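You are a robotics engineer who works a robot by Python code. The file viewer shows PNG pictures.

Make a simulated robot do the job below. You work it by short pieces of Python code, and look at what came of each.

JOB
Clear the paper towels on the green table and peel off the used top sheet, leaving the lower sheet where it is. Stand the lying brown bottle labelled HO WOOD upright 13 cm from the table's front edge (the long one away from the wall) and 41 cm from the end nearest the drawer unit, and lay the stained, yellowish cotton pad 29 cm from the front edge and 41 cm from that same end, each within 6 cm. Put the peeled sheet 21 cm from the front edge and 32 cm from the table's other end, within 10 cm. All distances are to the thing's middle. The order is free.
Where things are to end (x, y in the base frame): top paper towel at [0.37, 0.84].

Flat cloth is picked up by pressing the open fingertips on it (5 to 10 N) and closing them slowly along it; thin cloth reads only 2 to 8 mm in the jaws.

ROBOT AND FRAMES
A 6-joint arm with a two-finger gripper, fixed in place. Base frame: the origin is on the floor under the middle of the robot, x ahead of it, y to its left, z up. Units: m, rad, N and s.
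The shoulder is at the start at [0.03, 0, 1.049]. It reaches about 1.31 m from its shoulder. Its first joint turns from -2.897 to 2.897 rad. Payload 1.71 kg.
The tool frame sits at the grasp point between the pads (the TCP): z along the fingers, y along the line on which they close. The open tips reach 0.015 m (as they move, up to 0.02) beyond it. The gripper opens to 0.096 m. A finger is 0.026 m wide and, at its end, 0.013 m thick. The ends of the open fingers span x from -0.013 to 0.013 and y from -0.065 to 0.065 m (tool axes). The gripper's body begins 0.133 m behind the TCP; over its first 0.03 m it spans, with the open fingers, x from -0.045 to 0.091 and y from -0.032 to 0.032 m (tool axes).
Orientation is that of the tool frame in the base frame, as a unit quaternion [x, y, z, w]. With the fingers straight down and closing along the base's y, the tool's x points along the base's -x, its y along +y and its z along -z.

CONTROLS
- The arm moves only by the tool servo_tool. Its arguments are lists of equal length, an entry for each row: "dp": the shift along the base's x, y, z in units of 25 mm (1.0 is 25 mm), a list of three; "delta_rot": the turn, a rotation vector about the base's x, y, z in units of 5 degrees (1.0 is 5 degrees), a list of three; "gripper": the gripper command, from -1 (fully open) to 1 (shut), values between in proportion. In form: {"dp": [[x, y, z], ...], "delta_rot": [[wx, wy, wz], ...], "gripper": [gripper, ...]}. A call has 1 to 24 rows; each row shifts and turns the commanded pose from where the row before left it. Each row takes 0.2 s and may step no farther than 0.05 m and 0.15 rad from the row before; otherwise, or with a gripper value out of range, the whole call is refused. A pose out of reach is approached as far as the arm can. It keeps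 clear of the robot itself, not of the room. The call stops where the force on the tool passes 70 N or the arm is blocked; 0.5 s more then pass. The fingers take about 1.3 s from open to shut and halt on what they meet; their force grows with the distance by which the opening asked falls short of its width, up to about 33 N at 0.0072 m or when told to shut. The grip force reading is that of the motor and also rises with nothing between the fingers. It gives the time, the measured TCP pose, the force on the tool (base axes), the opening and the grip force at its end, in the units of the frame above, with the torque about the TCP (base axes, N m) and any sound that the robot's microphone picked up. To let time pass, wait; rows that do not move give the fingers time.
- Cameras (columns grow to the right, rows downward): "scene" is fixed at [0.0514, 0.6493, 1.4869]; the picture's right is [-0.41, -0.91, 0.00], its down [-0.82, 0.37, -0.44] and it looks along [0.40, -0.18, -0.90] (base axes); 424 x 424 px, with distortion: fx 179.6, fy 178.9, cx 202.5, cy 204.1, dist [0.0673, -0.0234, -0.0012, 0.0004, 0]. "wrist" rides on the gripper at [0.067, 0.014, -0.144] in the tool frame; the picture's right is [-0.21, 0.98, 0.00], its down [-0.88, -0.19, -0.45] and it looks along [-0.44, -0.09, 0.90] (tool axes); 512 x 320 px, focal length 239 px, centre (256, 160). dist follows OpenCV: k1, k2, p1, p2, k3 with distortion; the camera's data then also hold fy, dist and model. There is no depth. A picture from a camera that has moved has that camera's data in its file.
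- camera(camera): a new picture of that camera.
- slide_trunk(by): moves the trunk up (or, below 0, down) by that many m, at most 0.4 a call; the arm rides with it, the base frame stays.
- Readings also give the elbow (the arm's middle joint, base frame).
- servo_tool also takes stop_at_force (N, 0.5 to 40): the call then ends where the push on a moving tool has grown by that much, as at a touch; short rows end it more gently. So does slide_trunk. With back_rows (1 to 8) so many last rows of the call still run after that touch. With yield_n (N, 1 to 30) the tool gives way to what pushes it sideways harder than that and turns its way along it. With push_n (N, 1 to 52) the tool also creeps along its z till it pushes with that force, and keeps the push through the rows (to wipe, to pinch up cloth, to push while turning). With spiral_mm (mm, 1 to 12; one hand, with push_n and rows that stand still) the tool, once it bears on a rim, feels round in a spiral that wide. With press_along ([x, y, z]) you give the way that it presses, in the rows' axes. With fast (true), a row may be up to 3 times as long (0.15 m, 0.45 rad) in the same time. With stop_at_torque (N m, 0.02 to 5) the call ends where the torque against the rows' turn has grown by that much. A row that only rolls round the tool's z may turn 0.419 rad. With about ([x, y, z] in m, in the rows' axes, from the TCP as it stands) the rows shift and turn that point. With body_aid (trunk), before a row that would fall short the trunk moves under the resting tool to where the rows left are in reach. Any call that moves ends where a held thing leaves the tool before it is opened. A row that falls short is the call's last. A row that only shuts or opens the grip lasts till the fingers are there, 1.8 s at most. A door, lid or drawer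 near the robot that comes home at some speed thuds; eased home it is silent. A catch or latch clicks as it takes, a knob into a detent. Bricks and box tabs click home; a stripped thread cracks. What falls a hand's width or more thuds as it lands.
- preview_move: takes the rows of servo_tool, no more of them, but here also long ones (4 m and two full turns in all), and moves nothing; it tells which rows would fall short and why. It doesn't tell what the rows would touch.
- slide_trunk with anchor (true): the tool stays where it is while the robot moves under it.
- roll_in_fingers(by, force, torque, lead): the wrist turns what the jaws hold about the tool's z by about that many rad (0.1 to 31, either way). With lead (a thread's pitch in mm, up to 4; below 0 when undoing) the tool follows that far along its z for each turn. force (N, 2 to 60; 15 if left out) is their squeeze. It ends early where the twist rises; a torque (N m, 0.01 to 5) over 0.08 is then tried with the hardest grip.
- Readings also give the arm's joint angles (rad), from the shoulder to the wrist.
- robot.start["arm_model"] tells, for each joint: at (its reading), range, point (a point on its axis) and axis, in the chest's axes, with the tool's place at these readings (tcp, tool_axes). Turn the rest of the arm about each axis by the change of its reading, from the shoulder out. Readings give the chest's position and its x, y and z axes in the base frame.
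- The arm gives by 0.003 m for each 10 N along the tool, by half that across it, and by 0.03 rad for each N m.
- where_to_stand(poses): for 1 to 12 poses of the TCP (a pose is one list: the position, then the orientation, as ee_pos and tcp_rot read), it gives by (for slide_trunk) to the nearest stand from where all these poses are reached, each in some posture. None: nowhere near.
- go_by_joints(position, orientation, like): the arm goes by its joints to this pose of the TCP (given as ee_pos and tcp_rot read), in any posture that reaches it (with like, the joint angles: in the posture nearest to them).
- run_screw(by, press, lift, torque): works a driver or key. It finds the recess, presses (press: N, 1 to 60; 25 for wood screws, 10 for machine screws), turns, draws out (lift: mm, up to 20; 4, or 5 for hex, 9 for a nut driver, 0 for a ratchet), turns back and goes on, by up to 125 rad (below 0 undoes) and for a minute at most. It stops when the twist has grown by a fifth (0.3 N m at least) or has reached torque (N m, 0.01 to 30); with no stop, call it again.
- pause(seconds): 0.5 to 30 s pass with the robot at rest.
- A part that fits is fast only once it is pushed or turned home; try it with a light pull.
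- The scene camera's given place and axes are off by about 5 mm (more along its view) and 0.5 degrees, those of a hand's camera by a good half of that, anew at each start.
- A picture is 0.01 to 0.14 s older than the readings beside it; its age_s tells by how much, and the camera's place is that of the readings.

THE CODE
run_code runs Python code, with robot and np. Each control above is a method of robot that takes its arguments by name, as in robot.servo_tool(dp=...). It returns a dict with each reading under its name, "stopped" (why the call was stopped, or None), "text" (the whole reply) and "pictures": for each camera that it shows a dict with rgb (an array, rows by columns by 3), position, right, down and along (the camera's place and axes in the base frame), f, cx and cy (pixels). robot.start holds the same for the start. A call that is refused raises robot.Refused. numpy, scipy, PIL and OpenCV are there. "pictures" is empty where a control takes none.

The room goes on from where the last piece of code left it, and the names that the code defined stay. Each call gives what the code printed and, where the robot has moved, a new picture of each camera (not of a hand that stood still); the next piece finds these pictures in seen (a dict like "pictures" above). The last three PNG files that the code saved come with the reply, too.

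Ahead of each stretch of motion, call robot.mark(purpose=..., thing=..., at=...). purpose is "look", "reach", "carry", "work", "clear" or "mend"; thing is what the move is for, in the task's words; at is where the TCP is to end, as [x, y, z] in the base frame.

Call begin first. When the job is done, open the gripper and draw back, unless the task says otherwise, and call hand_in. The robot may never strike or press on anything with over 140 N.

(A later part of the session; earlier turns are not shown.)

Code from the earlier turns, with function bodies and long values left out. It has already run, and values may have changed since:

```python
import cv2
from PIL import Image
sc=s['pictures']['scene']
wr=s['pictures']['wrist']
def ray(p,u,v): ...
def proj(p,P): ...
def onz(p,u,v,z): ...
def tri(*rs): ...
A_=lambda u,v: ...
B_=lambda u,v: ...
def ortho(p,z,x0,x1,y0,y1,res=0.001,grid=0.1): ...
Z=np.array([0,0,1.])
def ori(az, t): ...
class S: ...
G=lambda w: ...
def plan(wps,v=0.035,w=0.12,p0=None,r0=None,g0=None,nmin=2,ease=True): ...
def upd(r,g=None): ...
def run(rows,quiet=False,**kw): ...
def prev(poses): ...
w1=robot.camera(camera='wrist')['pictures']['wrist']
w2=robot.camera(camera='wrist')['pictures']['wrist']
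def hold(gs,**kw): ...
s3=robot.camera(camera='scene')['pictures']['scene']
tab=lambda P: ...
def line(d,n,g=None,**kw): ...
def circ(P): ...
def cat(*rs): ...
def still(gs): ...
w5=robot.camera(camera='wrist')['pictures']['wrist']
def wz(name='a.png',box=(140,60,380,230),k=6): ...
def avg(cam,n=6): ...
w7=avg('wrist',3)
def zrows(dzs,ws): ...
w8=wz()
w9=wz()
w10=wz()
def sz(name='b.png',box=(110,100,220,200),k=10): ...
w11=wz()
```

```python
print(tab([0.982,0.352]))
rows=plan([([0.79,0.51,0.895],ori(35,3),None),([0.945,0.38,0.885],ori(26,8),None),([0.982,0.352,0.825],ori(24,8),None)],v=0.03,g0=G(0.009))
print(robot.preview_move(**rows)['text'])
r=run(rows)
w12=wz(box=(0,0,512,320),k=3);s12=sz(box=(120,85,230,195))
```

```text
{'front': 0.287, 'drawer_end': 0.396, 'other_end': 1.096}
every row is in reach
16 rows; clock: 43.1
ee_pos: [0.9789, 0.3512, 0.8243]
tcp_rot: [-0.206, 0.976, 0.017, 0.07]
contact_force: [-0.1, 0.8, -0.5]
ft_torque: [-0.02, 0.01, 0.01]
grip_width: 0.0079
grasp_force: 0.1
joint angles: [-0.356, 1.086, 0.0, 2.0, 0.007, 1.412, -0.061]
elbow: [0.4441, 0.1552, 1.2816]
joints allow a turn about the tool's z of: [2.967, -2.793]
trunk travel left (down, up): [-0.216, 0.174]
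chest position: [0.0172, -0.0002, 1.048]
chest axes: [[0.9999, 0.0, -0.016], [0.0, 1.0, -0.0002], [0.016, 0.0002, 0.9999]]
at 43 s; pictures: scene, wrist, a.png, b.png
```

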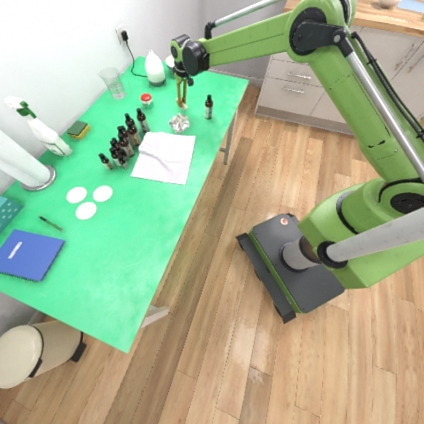

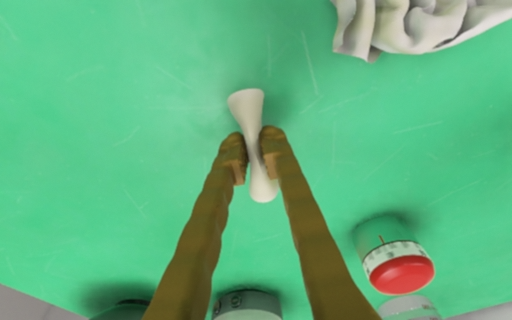

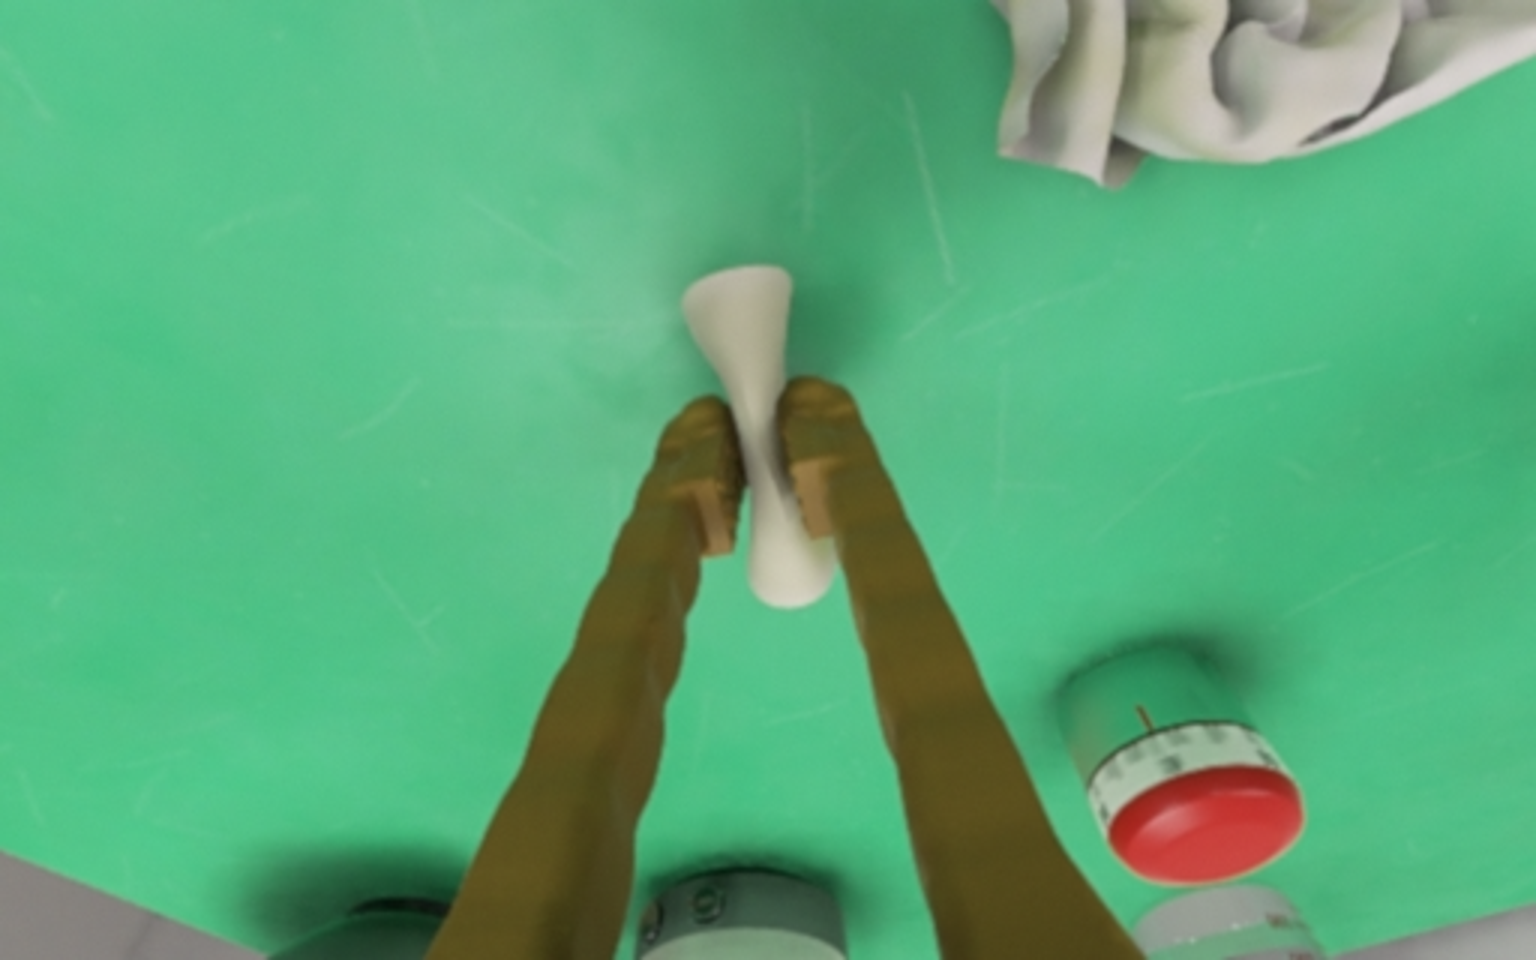

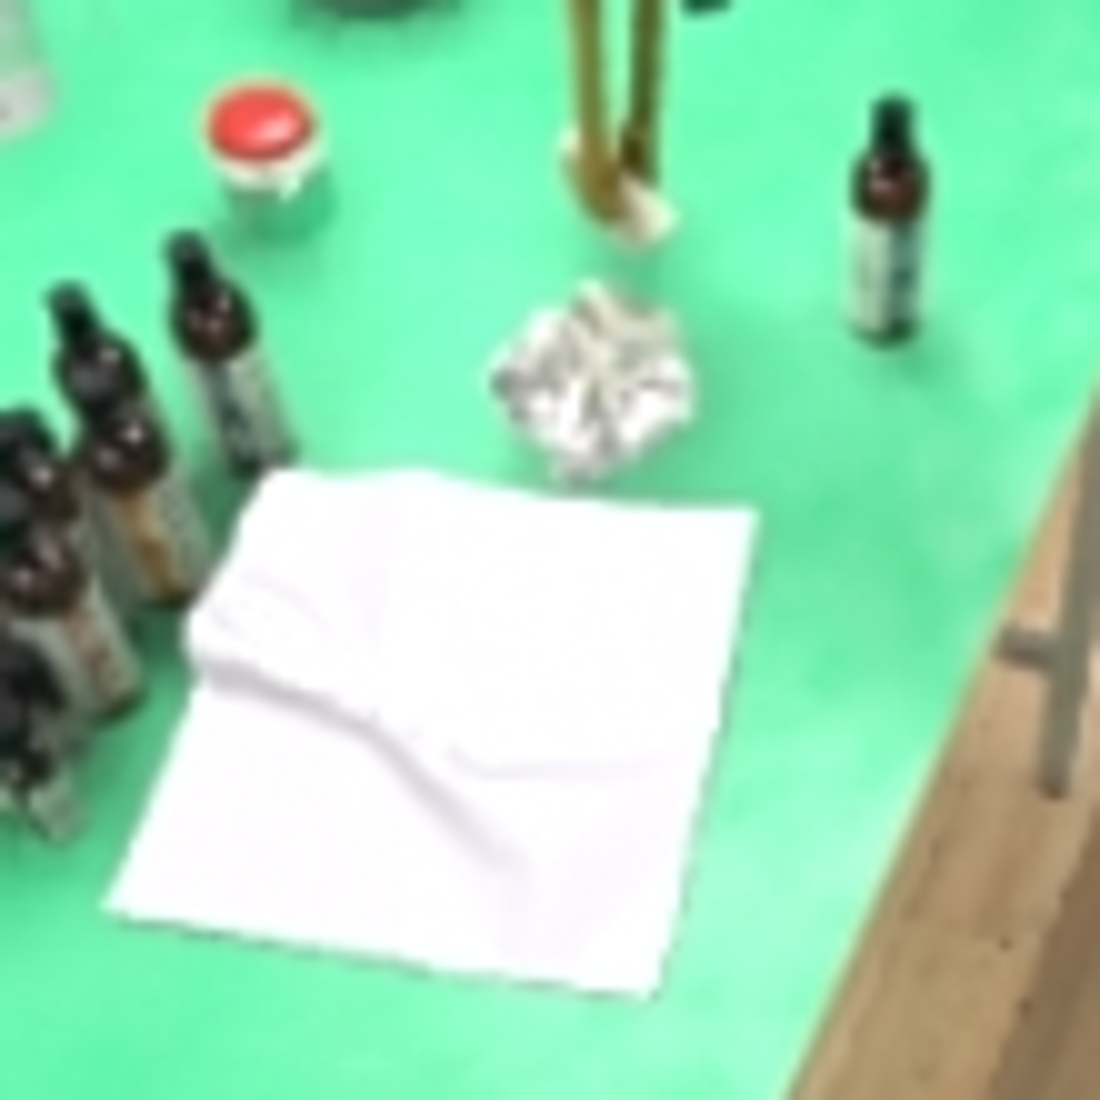

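```python
r=run(zrows([-0.002,-0.002,-0.002,-0.002,-0.002,-0.002,0,0,0],[0.013,0.018,0.024,0.031,0.04,0.05,0.06,0.06,0.06]))
w13=wz(box=(0,0,512,320),k=3)
```

```text
9 rows; clock: 45.2
ee_pos: [0.9801, 0.3526, 0.8136]
tcp_rot: [-0.207, 0.976, 0.015, 0.071]
contact_force: [0.2, 0.9, -0.6]
mean force: [0.25, -0.18, 0.38]
ft_torque: [-0.01, 0.0, 0.0]
grip_width: 0.0604
grasp_force: 0.0
joint angles: [-0.358, 1.101, 0.0, 2.012, 0.002, 1.41, -0.059]
elbow: [0.4484, 0.1549, 1.277]
joints allow a turn about the tool's z of: [2.967, -2.793]
trunk travel left (down, up): [-0.216, 0.174]
chest position: [0.0172, -0.0003, 1.048]
chest axes: [[0.9999, 0.0, -0.0159], [0.0, 1.0, -0.0001], [0.0159, 0.0001, 0.9999]]
at 45 s; pictures: scene, wrist, a.png
```

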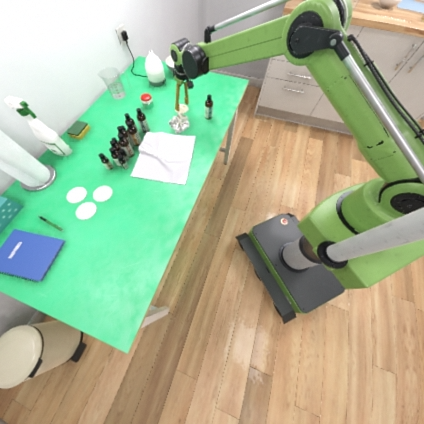

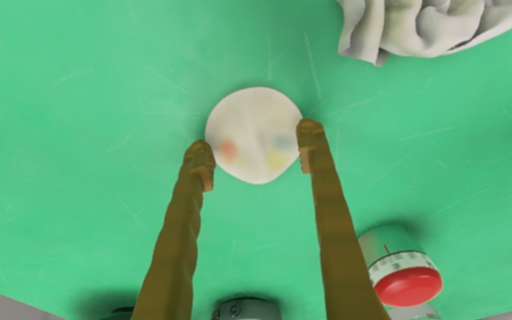

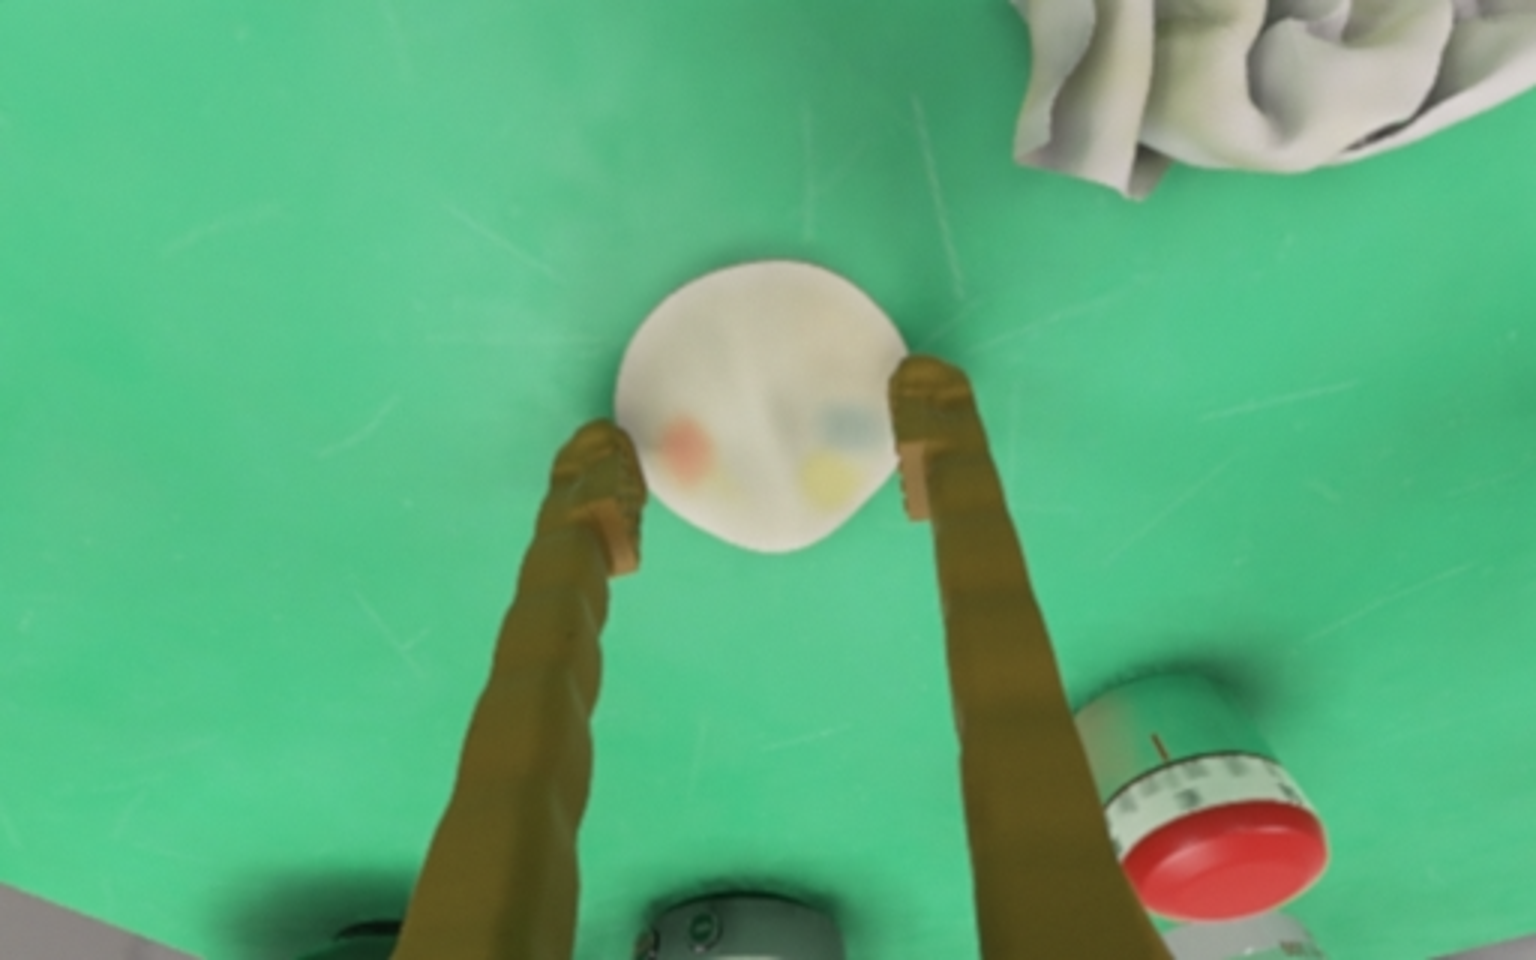

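```python
c,d=circ([onz(w13,*A_(*q),0.782) for q in [(780,260),(615,400),(775,552),(660,305),(880,310),(860,500),(680,515)]]);print(c,d,tab(c))
def enh(p,box,k,lo=150,hi=255):
    a=p['rgb'][box[1]:box[3],box[0]:box[2]].astype(float)
    a=np.clip((a-lo)/(hi-lo),0,1)*255
    return np.array(Image.fromarray(a.astype(np.uint8)).resize(((box[2]-box[0])*k,(box[3]-box[1])*k),Image.BICUBIC))
Image.fromarray(np.hstack([enh(w7,(405,0,485,170),6),enh(w9,(405,0,485,170),6),enh(w10,(370,0,450,170),6)])).save('a.png')
Image.fromarray(np.hstack([enh(w9,(30,170,170,290),6,100),enh(w10,(50,150,190,270),6,100)])).save('b.png')
Image.fromarray(np.vstack([enh(w10,(200,180,330,260),8,60),enh(w7,(180,220,310,300),8,60)])).save('c.png')
```

```text
[0.987 0.354] 0.0814825374736486 {'front': 0.292, 'drawer_end': 0.394, 'other_end': 1.098}
at 45 s; pictures: a.png, b.png, c.png
```

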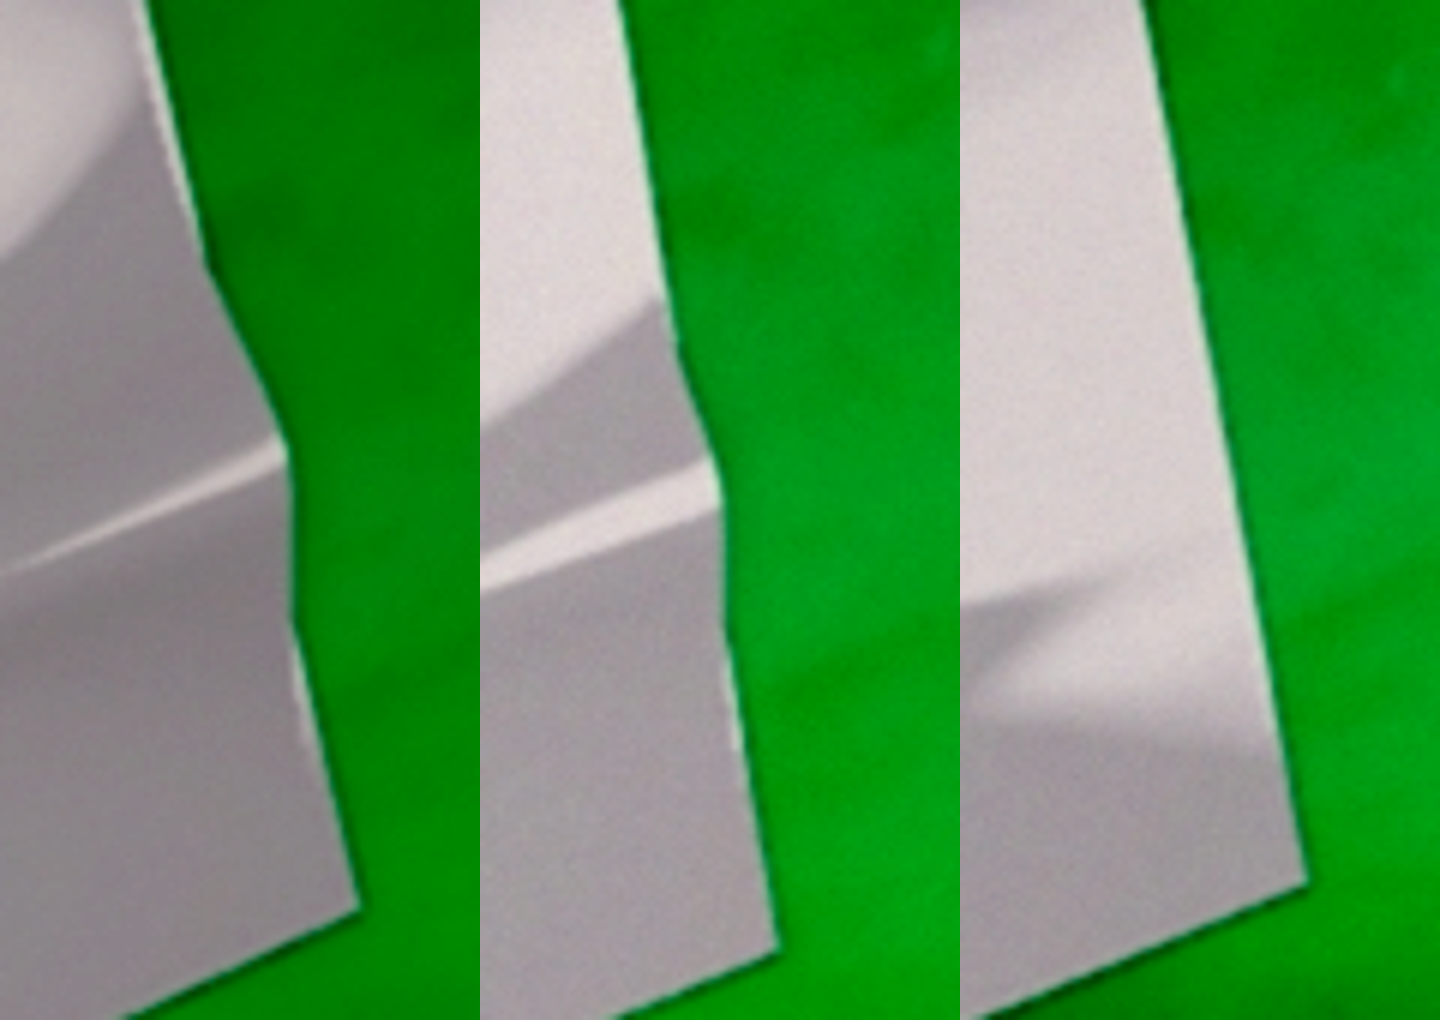

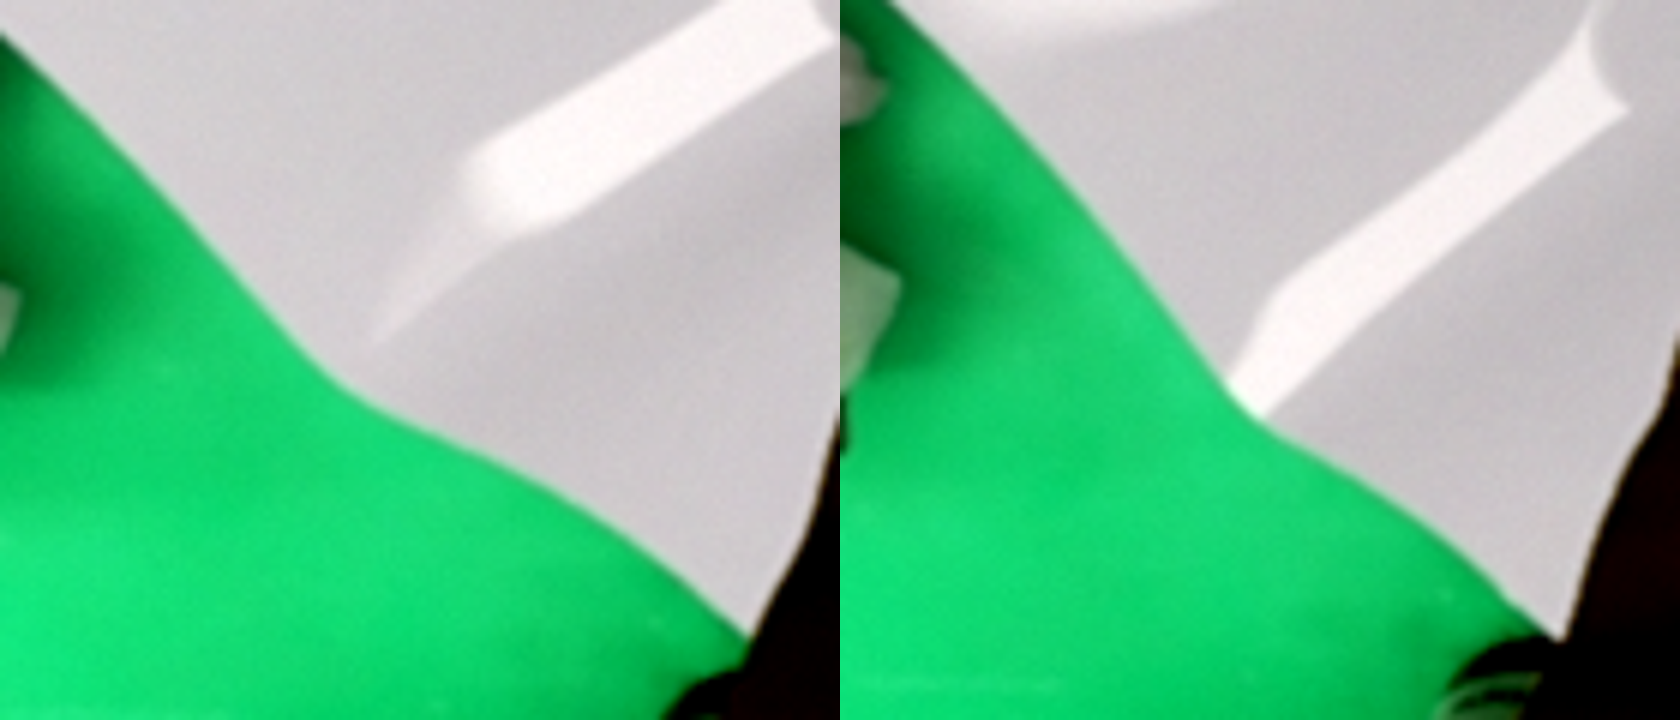

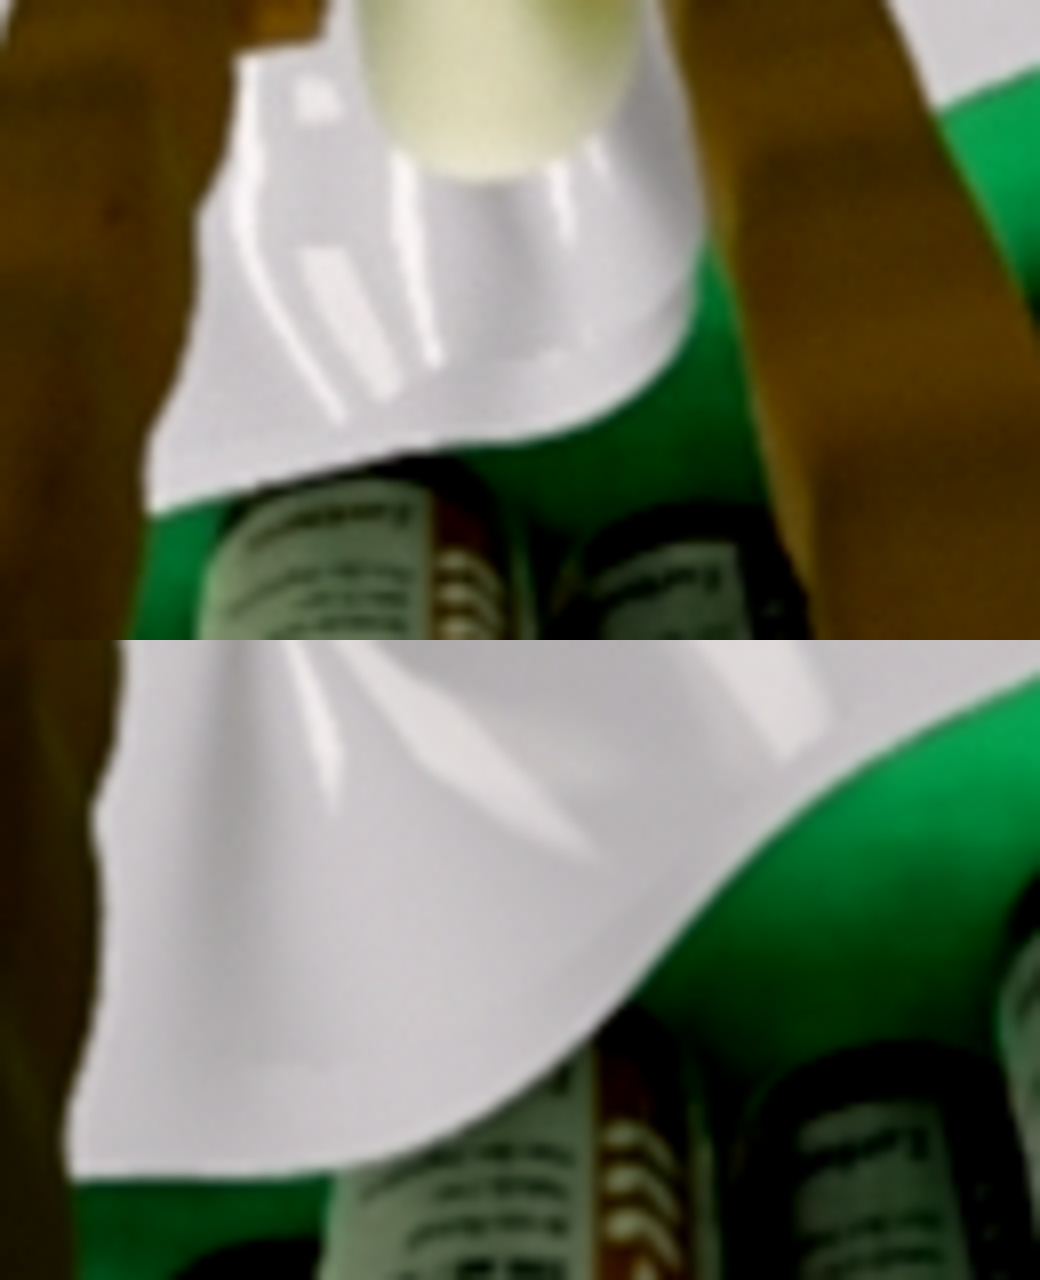

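```python
U=np.array([np.cos(np.radians(-29)),np.sin(np.radians(-29)),0]);V=np.cross(Z,U);O=np.array([0.695,0.555,0])
def orthoS(p,z,u0,u1,v0,v1,res,grid=0.02):
    us=np.arange(u0,u1,res);vs=np.arange(v1,v0,-res);A,B=np.meshgrid(us,vs)
    P=O+A.ravel()[:,None]*U+B.ravel()[:,None]*V+z*Z
    uv=proj(p,P).astype(np.float32);uv[((P-p['position'])@p['along'])<0.02]=-10
    im=np.ascontiguousarray(cv2.remap(p['rgb'],uv[:,0].reshape(A.shape),uv[:,1].reshape(A.shape),cv2.INTER_CUBIC))
    if grid:
      for g in np.arange(np.ceil(u0/grid)*grid,u1,grid):
        c=int(round((g-u0)/res));im[::8,min(c,im.shape[1]-1)]=(255,0,0);cv2.putText(im,'%d'%round(g*100),(c+2,12),0,.45,(255,0,0),1)
      for g in np.arange(np.ceil(v0/grid)*grid,v1,grid):
        r=int(round((v1-g)/res));im[min(r,im.shape[0]-1),::8]=(255,0,0);cv2.putText(im,'%d'%round(g*100),(2,r-2),0,.45,(255,0,0),1)
    return im
ims=[orthoS(p,0.78,-0.19,0.19,-0.19,0.19,0.0006) for p in (wr,w1,sc,s12)]
Image.fromarray(np.vstack([np.hstack(ims[:2]),np.hstack(ims[2:])])).save('a.png')
Image.fromarray(enh(wr,(410,0,512,70),12,170)).save('b.png')
Image.fromarray(np.hstack([enh(s3,(125,125,205,192),10,225),enh(s12,(125,125,205,192),10,225)])).save('c.png')
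```

```text
at 45 s; pictures: a.png, b.png, c.png
```

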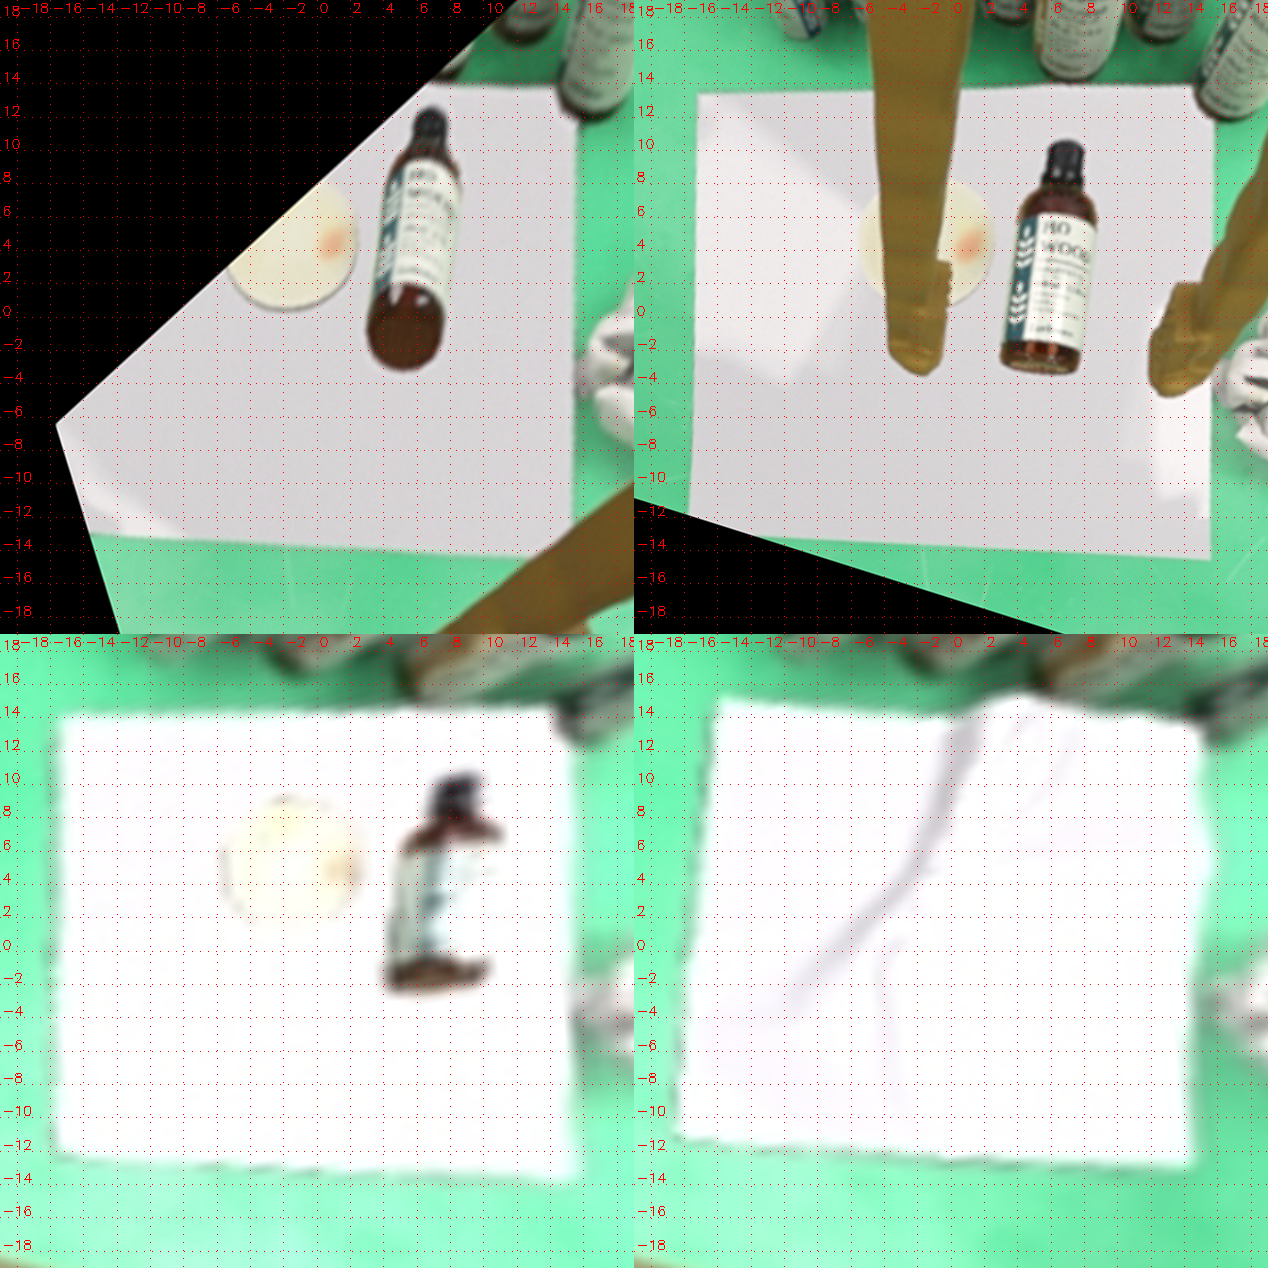

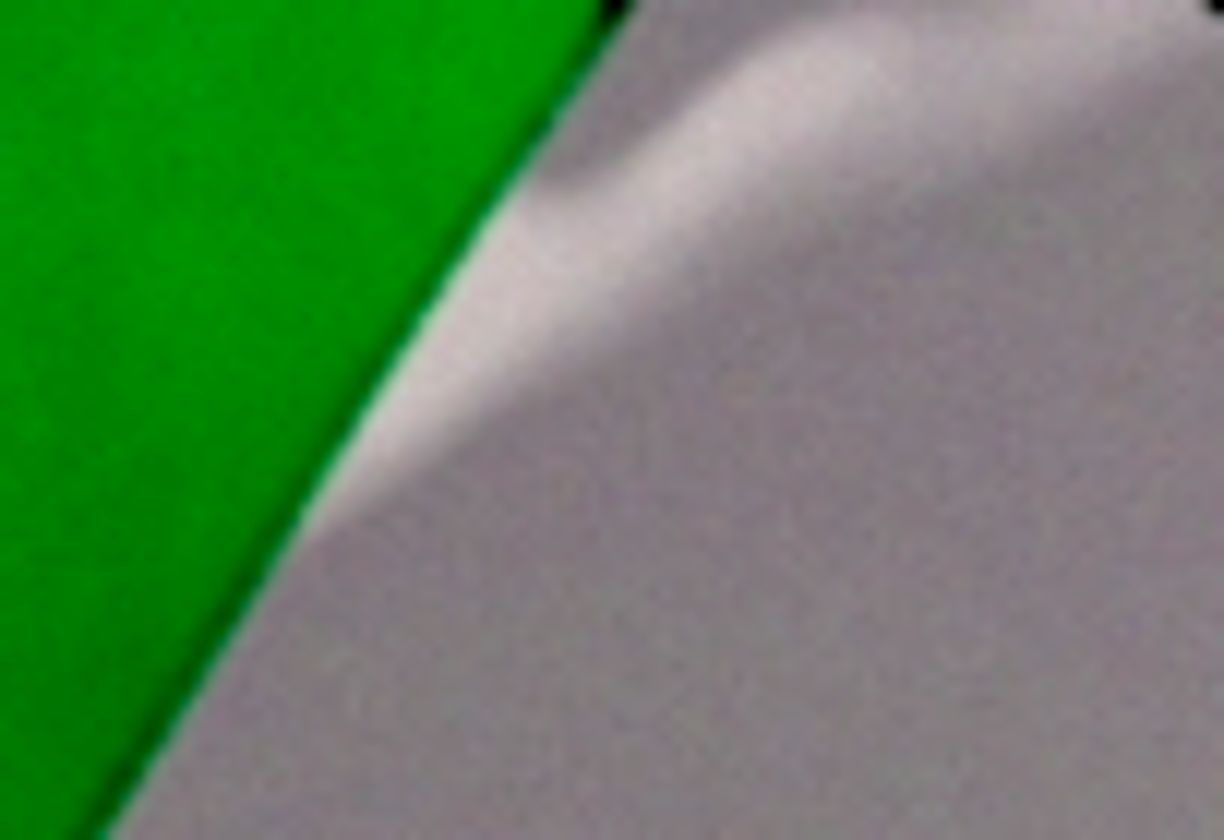

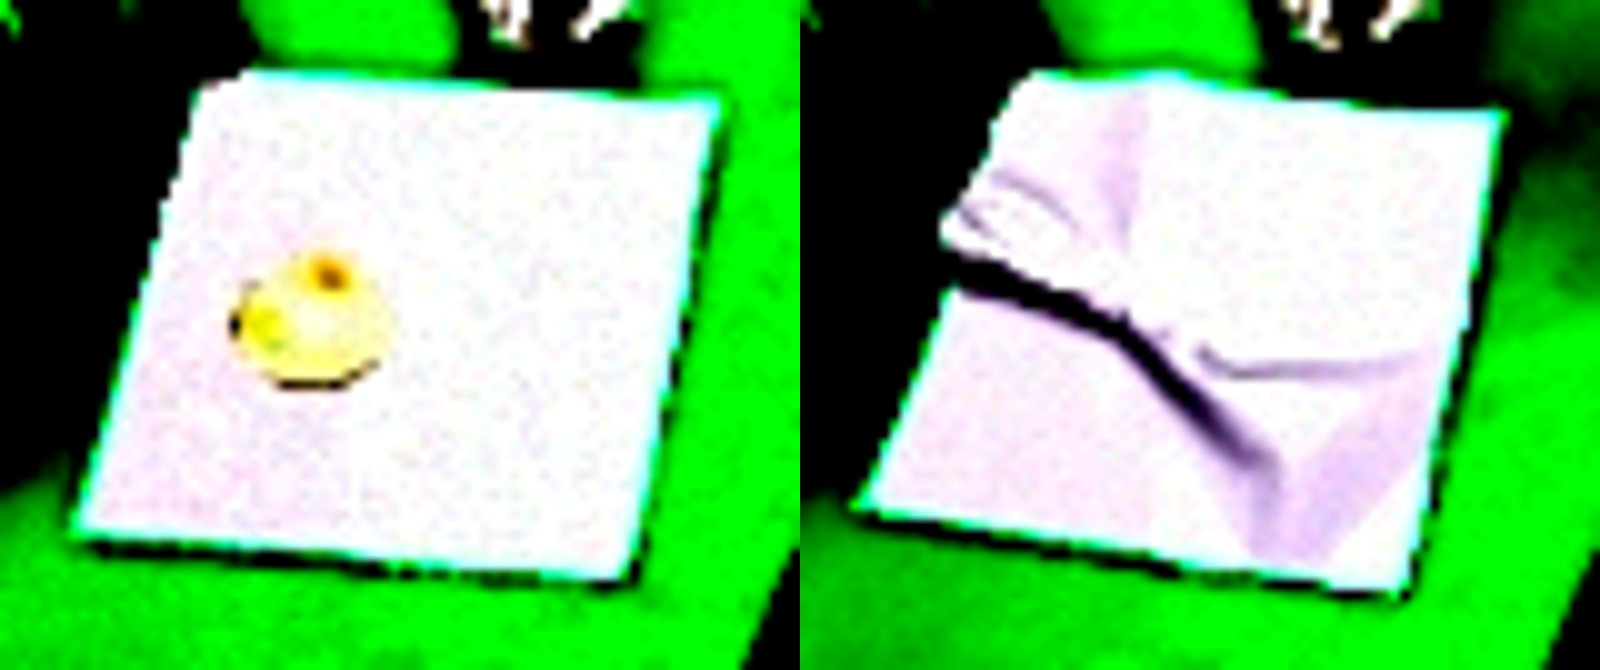

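```python
rows=plan([([0.962,0.368,0.885],ori(28,8),None),([0.75,0.44,0.90],ori(60,20),G(0.06)),([0.545,0.475,0.835],ori(95,48),G(0.06))],v=0.04,w=0.13)
t=robot.preview_move(**rows)['text'];print(len(rows['dp']),t)
assert 'every row' in t
robot.mark(purpose="reach",thing="used top sheet (its curled front corner)",at=[0.515,0.528,0.805])
r=run(rows)
w14=avg('wrist',4)
Image.fromarray(w14['rgb']).resize((1536,960),Image.BICUBIC).rotate(180).save('a.png')
```

```text
16 every row is in reach
16 rows; clock: 49.0
ee_pos: [0.5451, 0.4735, 0.8355]
tcp_rot: [0.671, -0.62, -0.3, -0.276]
contact_force: [-0.1, 0.8, 0.8]
ft_torque: [-0.06, 0.04, 0.04]
grip_width: 0.0604
grasp_force: 0.1
joint angles: [-0.508, 0.675, 0.0, 2.747, 0.789, 1.251, -1.286]
elbow: [0.3042, 0.1508, 1.439]
joints allow a turn about the tool's z of: [4.189, -1.571]
trunk travel left (down, up): [-0.216, 0.174]
chest position: [0.0171, -0.0003, 1.048]
chest axes: [[0.9999, 0.0, -0.0158], [0.0, 1.0, 0.0], [0.0158, 0.0, 0.9999]]
at 49 s; pictures: scene, wrist, a.png
```

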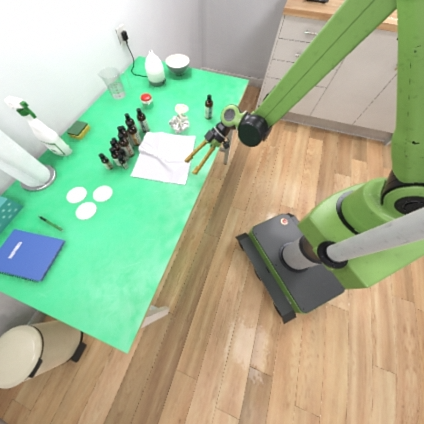

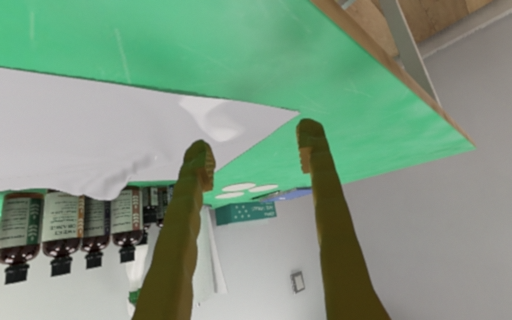

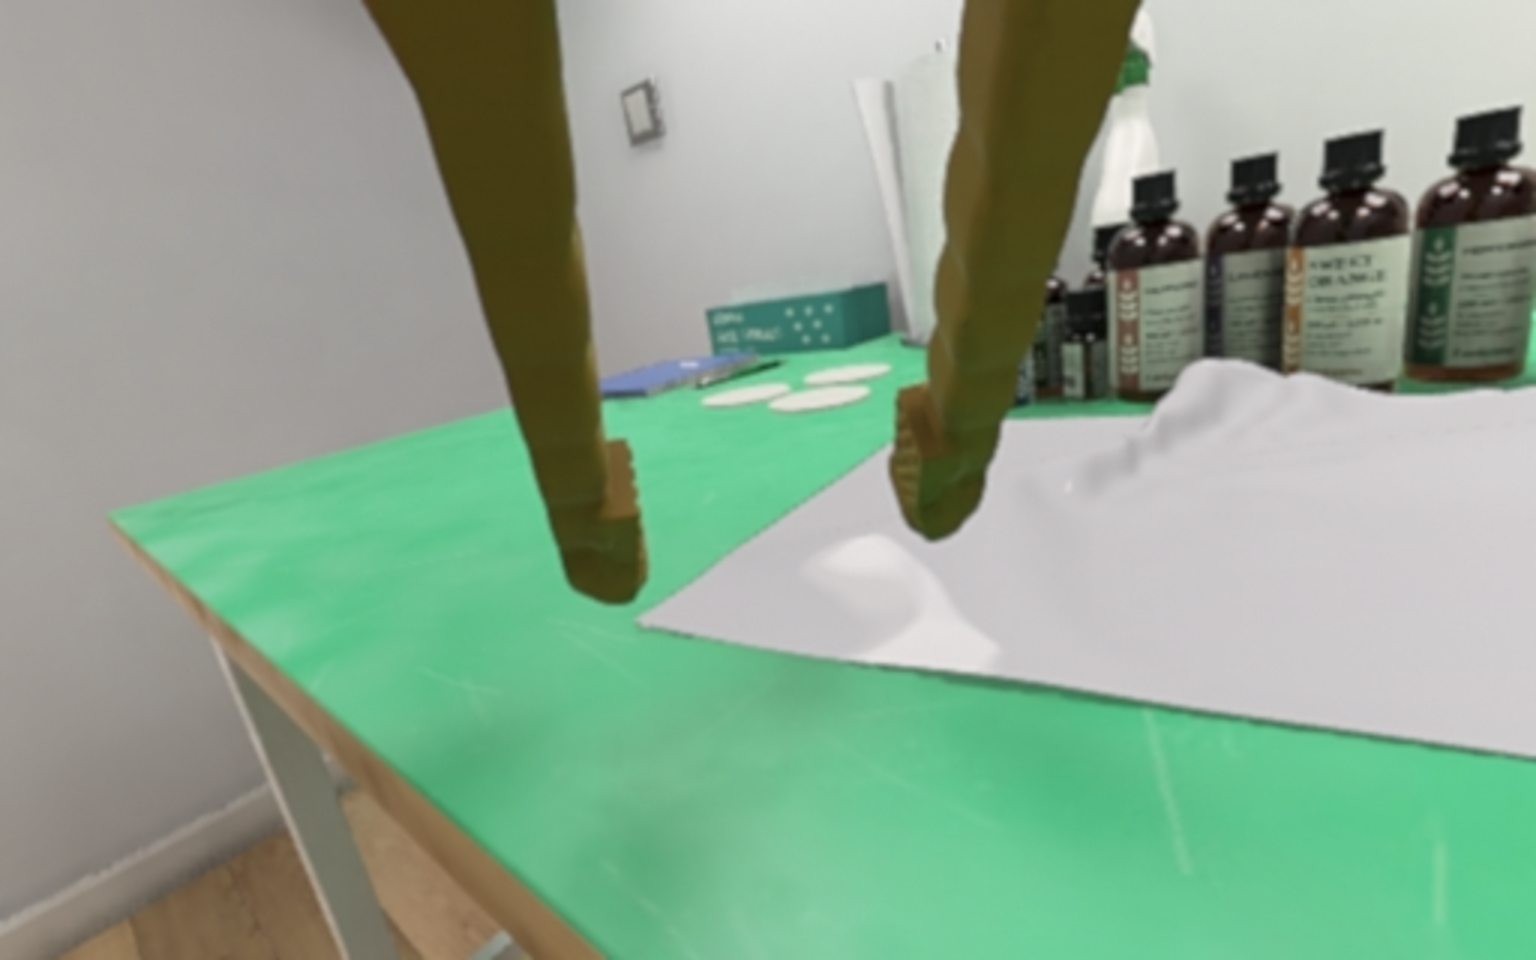

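```python
def avgf(cam,n=12):
    ps=[robot.camera(camera=cam)['pictures'][cam] for _ in range(n)]
    p=dict(ps[-1]);p['f32']=np.mean([q['rgb'] for q in ps],0).astype(np.float32);p['rgb']=p['f32'].round().astype(np.uint8);return p
w14=avgf('wrist',16)
def genh(p,box,k,lo,hi,rot=True):
    a=p.get('f32',p['rgb'])[box[1]:box[3],box[0]:box[2]].astype(np.float32).mean(2)
    a=cv2.resize(a,None,fx=k,fy=k,interpolation=cv2.INTER_CUBIC)
    a=(np.clip((a-lo)/(hi-lo),0,1)*255).astype(np.uint8)
    return a[::-1,::-1] if rot else a
print(w14['rgb'][130,100])
Image.fromarray(genh(w14,(0,55,310,210),5,185,220)).save('a.png')
Image.fromarray(enh(w14,(170,80,310,180),10,0)[::-1,::-1]).save('b.png')
Image.fromarray(orthoS(w14,0.78,-0.19,0.19,-0.19,0.19,0.00035)).save('c.png')
print(tri(ray(w14,512-636/3-.5,320-622/3-.5),ray(s12,658/10-.5+120,993/10-.5+85)))
```

```text
[199 196 198]
(array([0.4964, 0.5346, 0.7807]), [0.0009255678089044387, 0.0009255678089044653])
at 49 s; pictures: a.png, b.png, c.png
```

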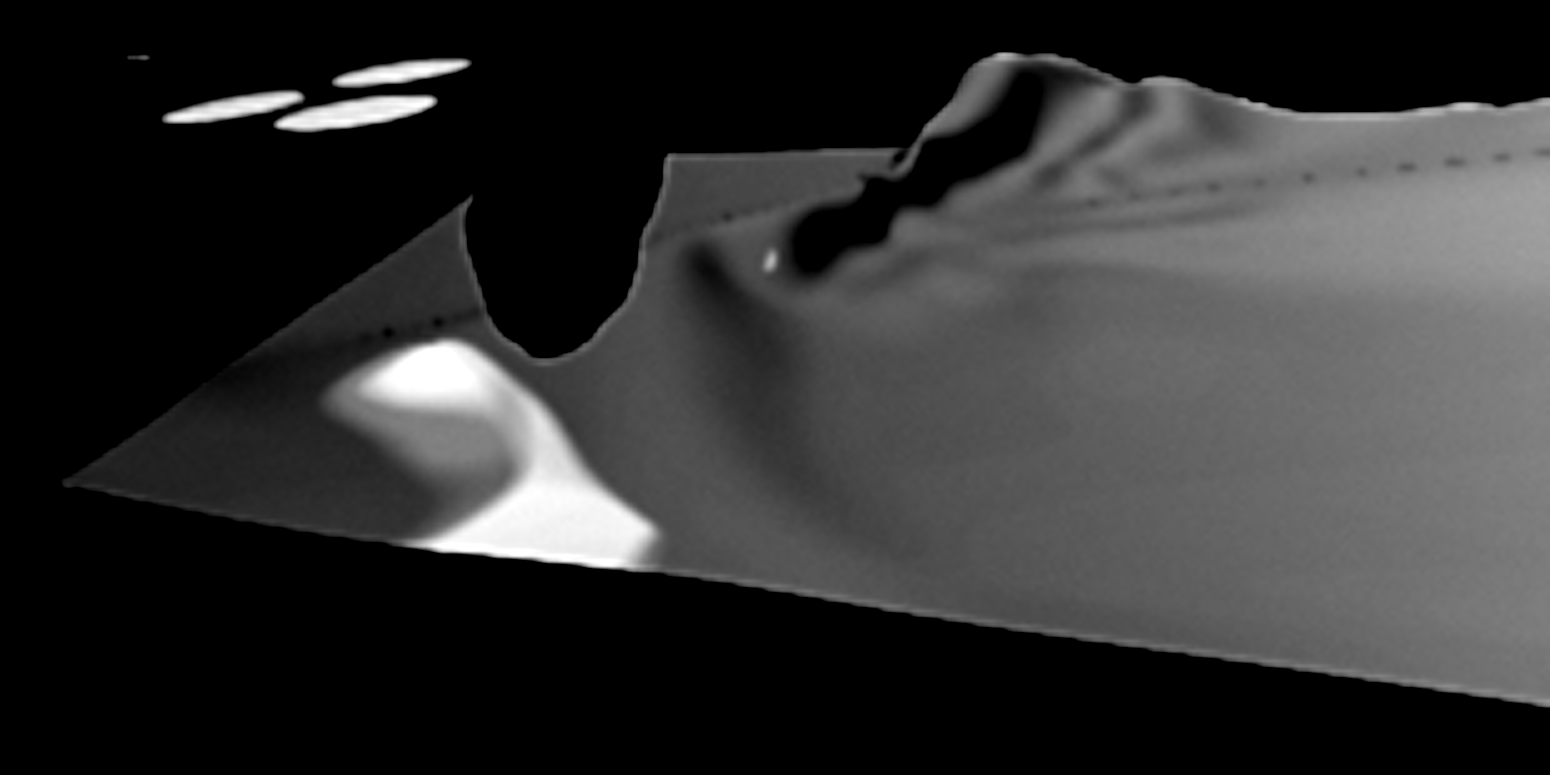

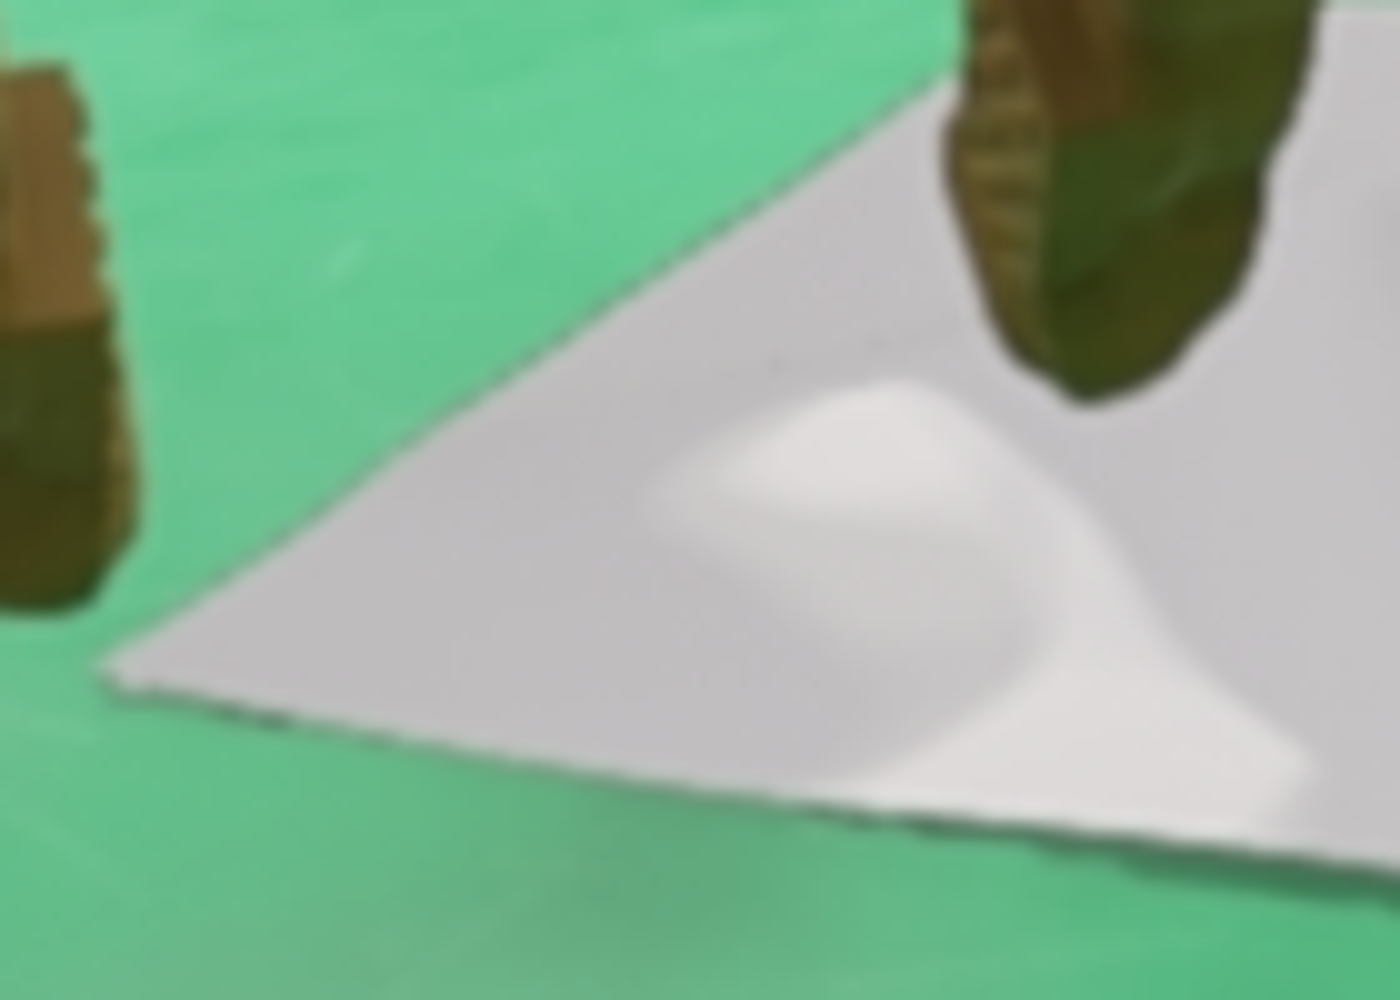

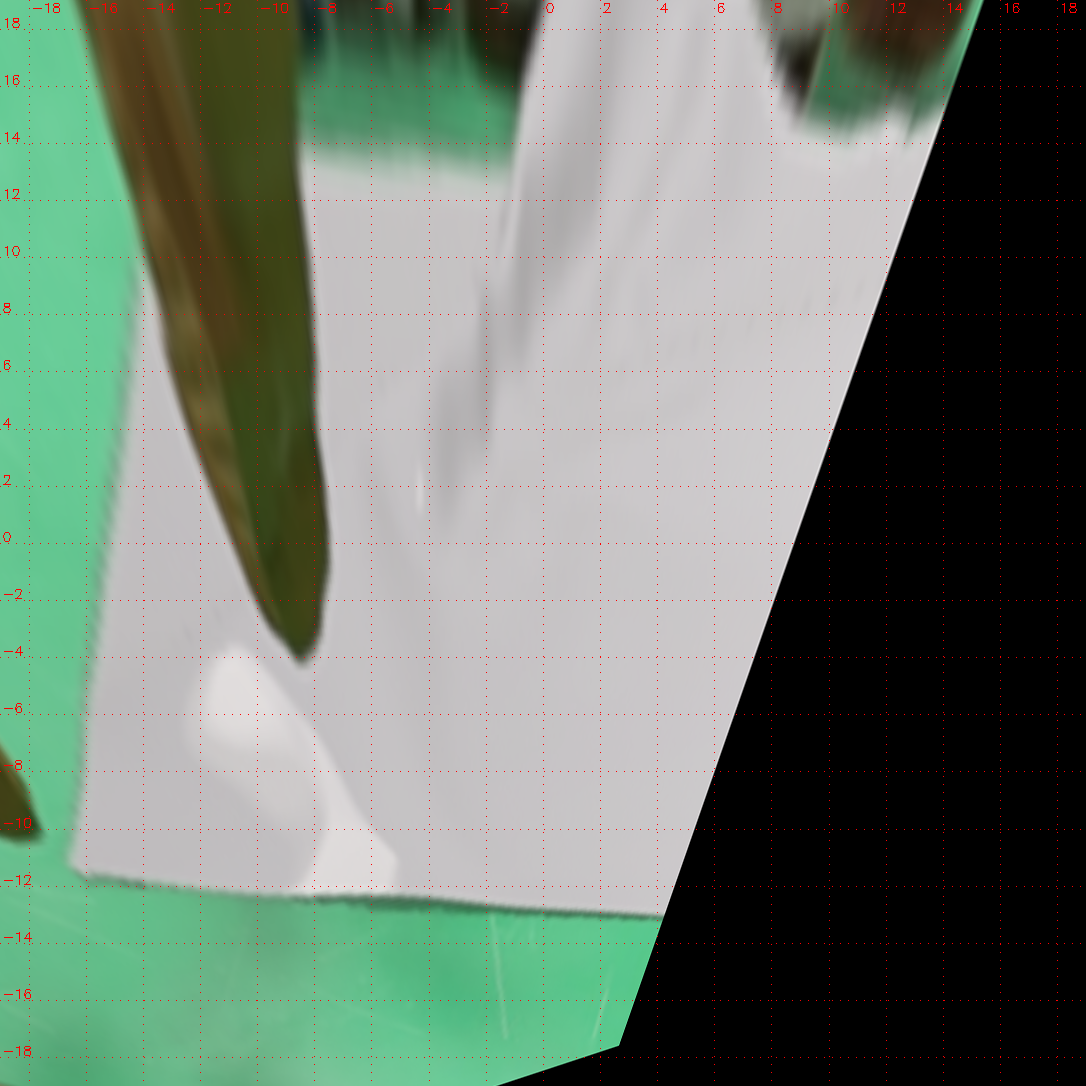

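```python
def orthoG(p,z,u0,u1,v0,v1,res,rng=8,sig=0.8):
    q=dict(p);g=p.get('f32',p['rgb']).astype(np.float32)
    white=(np.abs(g[...,0]-g[...,1])<14)&(g.mean(2)>150)
    g=cv2.GaussianBlur(g.mean(2),(0,0),sig);m=np.median(g[white])
    g=(np.clip((g-m)/(2*rng)+.5,0,1)*255).astype(np.uint8)
    q['rgb']=np.dstack([g]*3);return orthoS(q,z,u0,u1,v0,v1,res,0.04)
for nm,L in [('a.png',(w1,wr,w5,w2)),('b.png',(w7,w8,w10,w11))]:
    ims=[orthoG(p,0.78,-0.18,0.18,-0.16,0.17,0.0005) for p in L]
    Image.fromarray(np.vstack([np.hstack(ims[:2]),np.hstack(ims[2:])])).save(nm)
Image.fromarray(np.hstack([genh(w1,(135,60,195,140),12,200,250,False),genh(w1,(400,150,460,230),12,200,250,False)])).save('c.png')
```

```text
at 49 s; pictures: a.png, b.png, c.png
```

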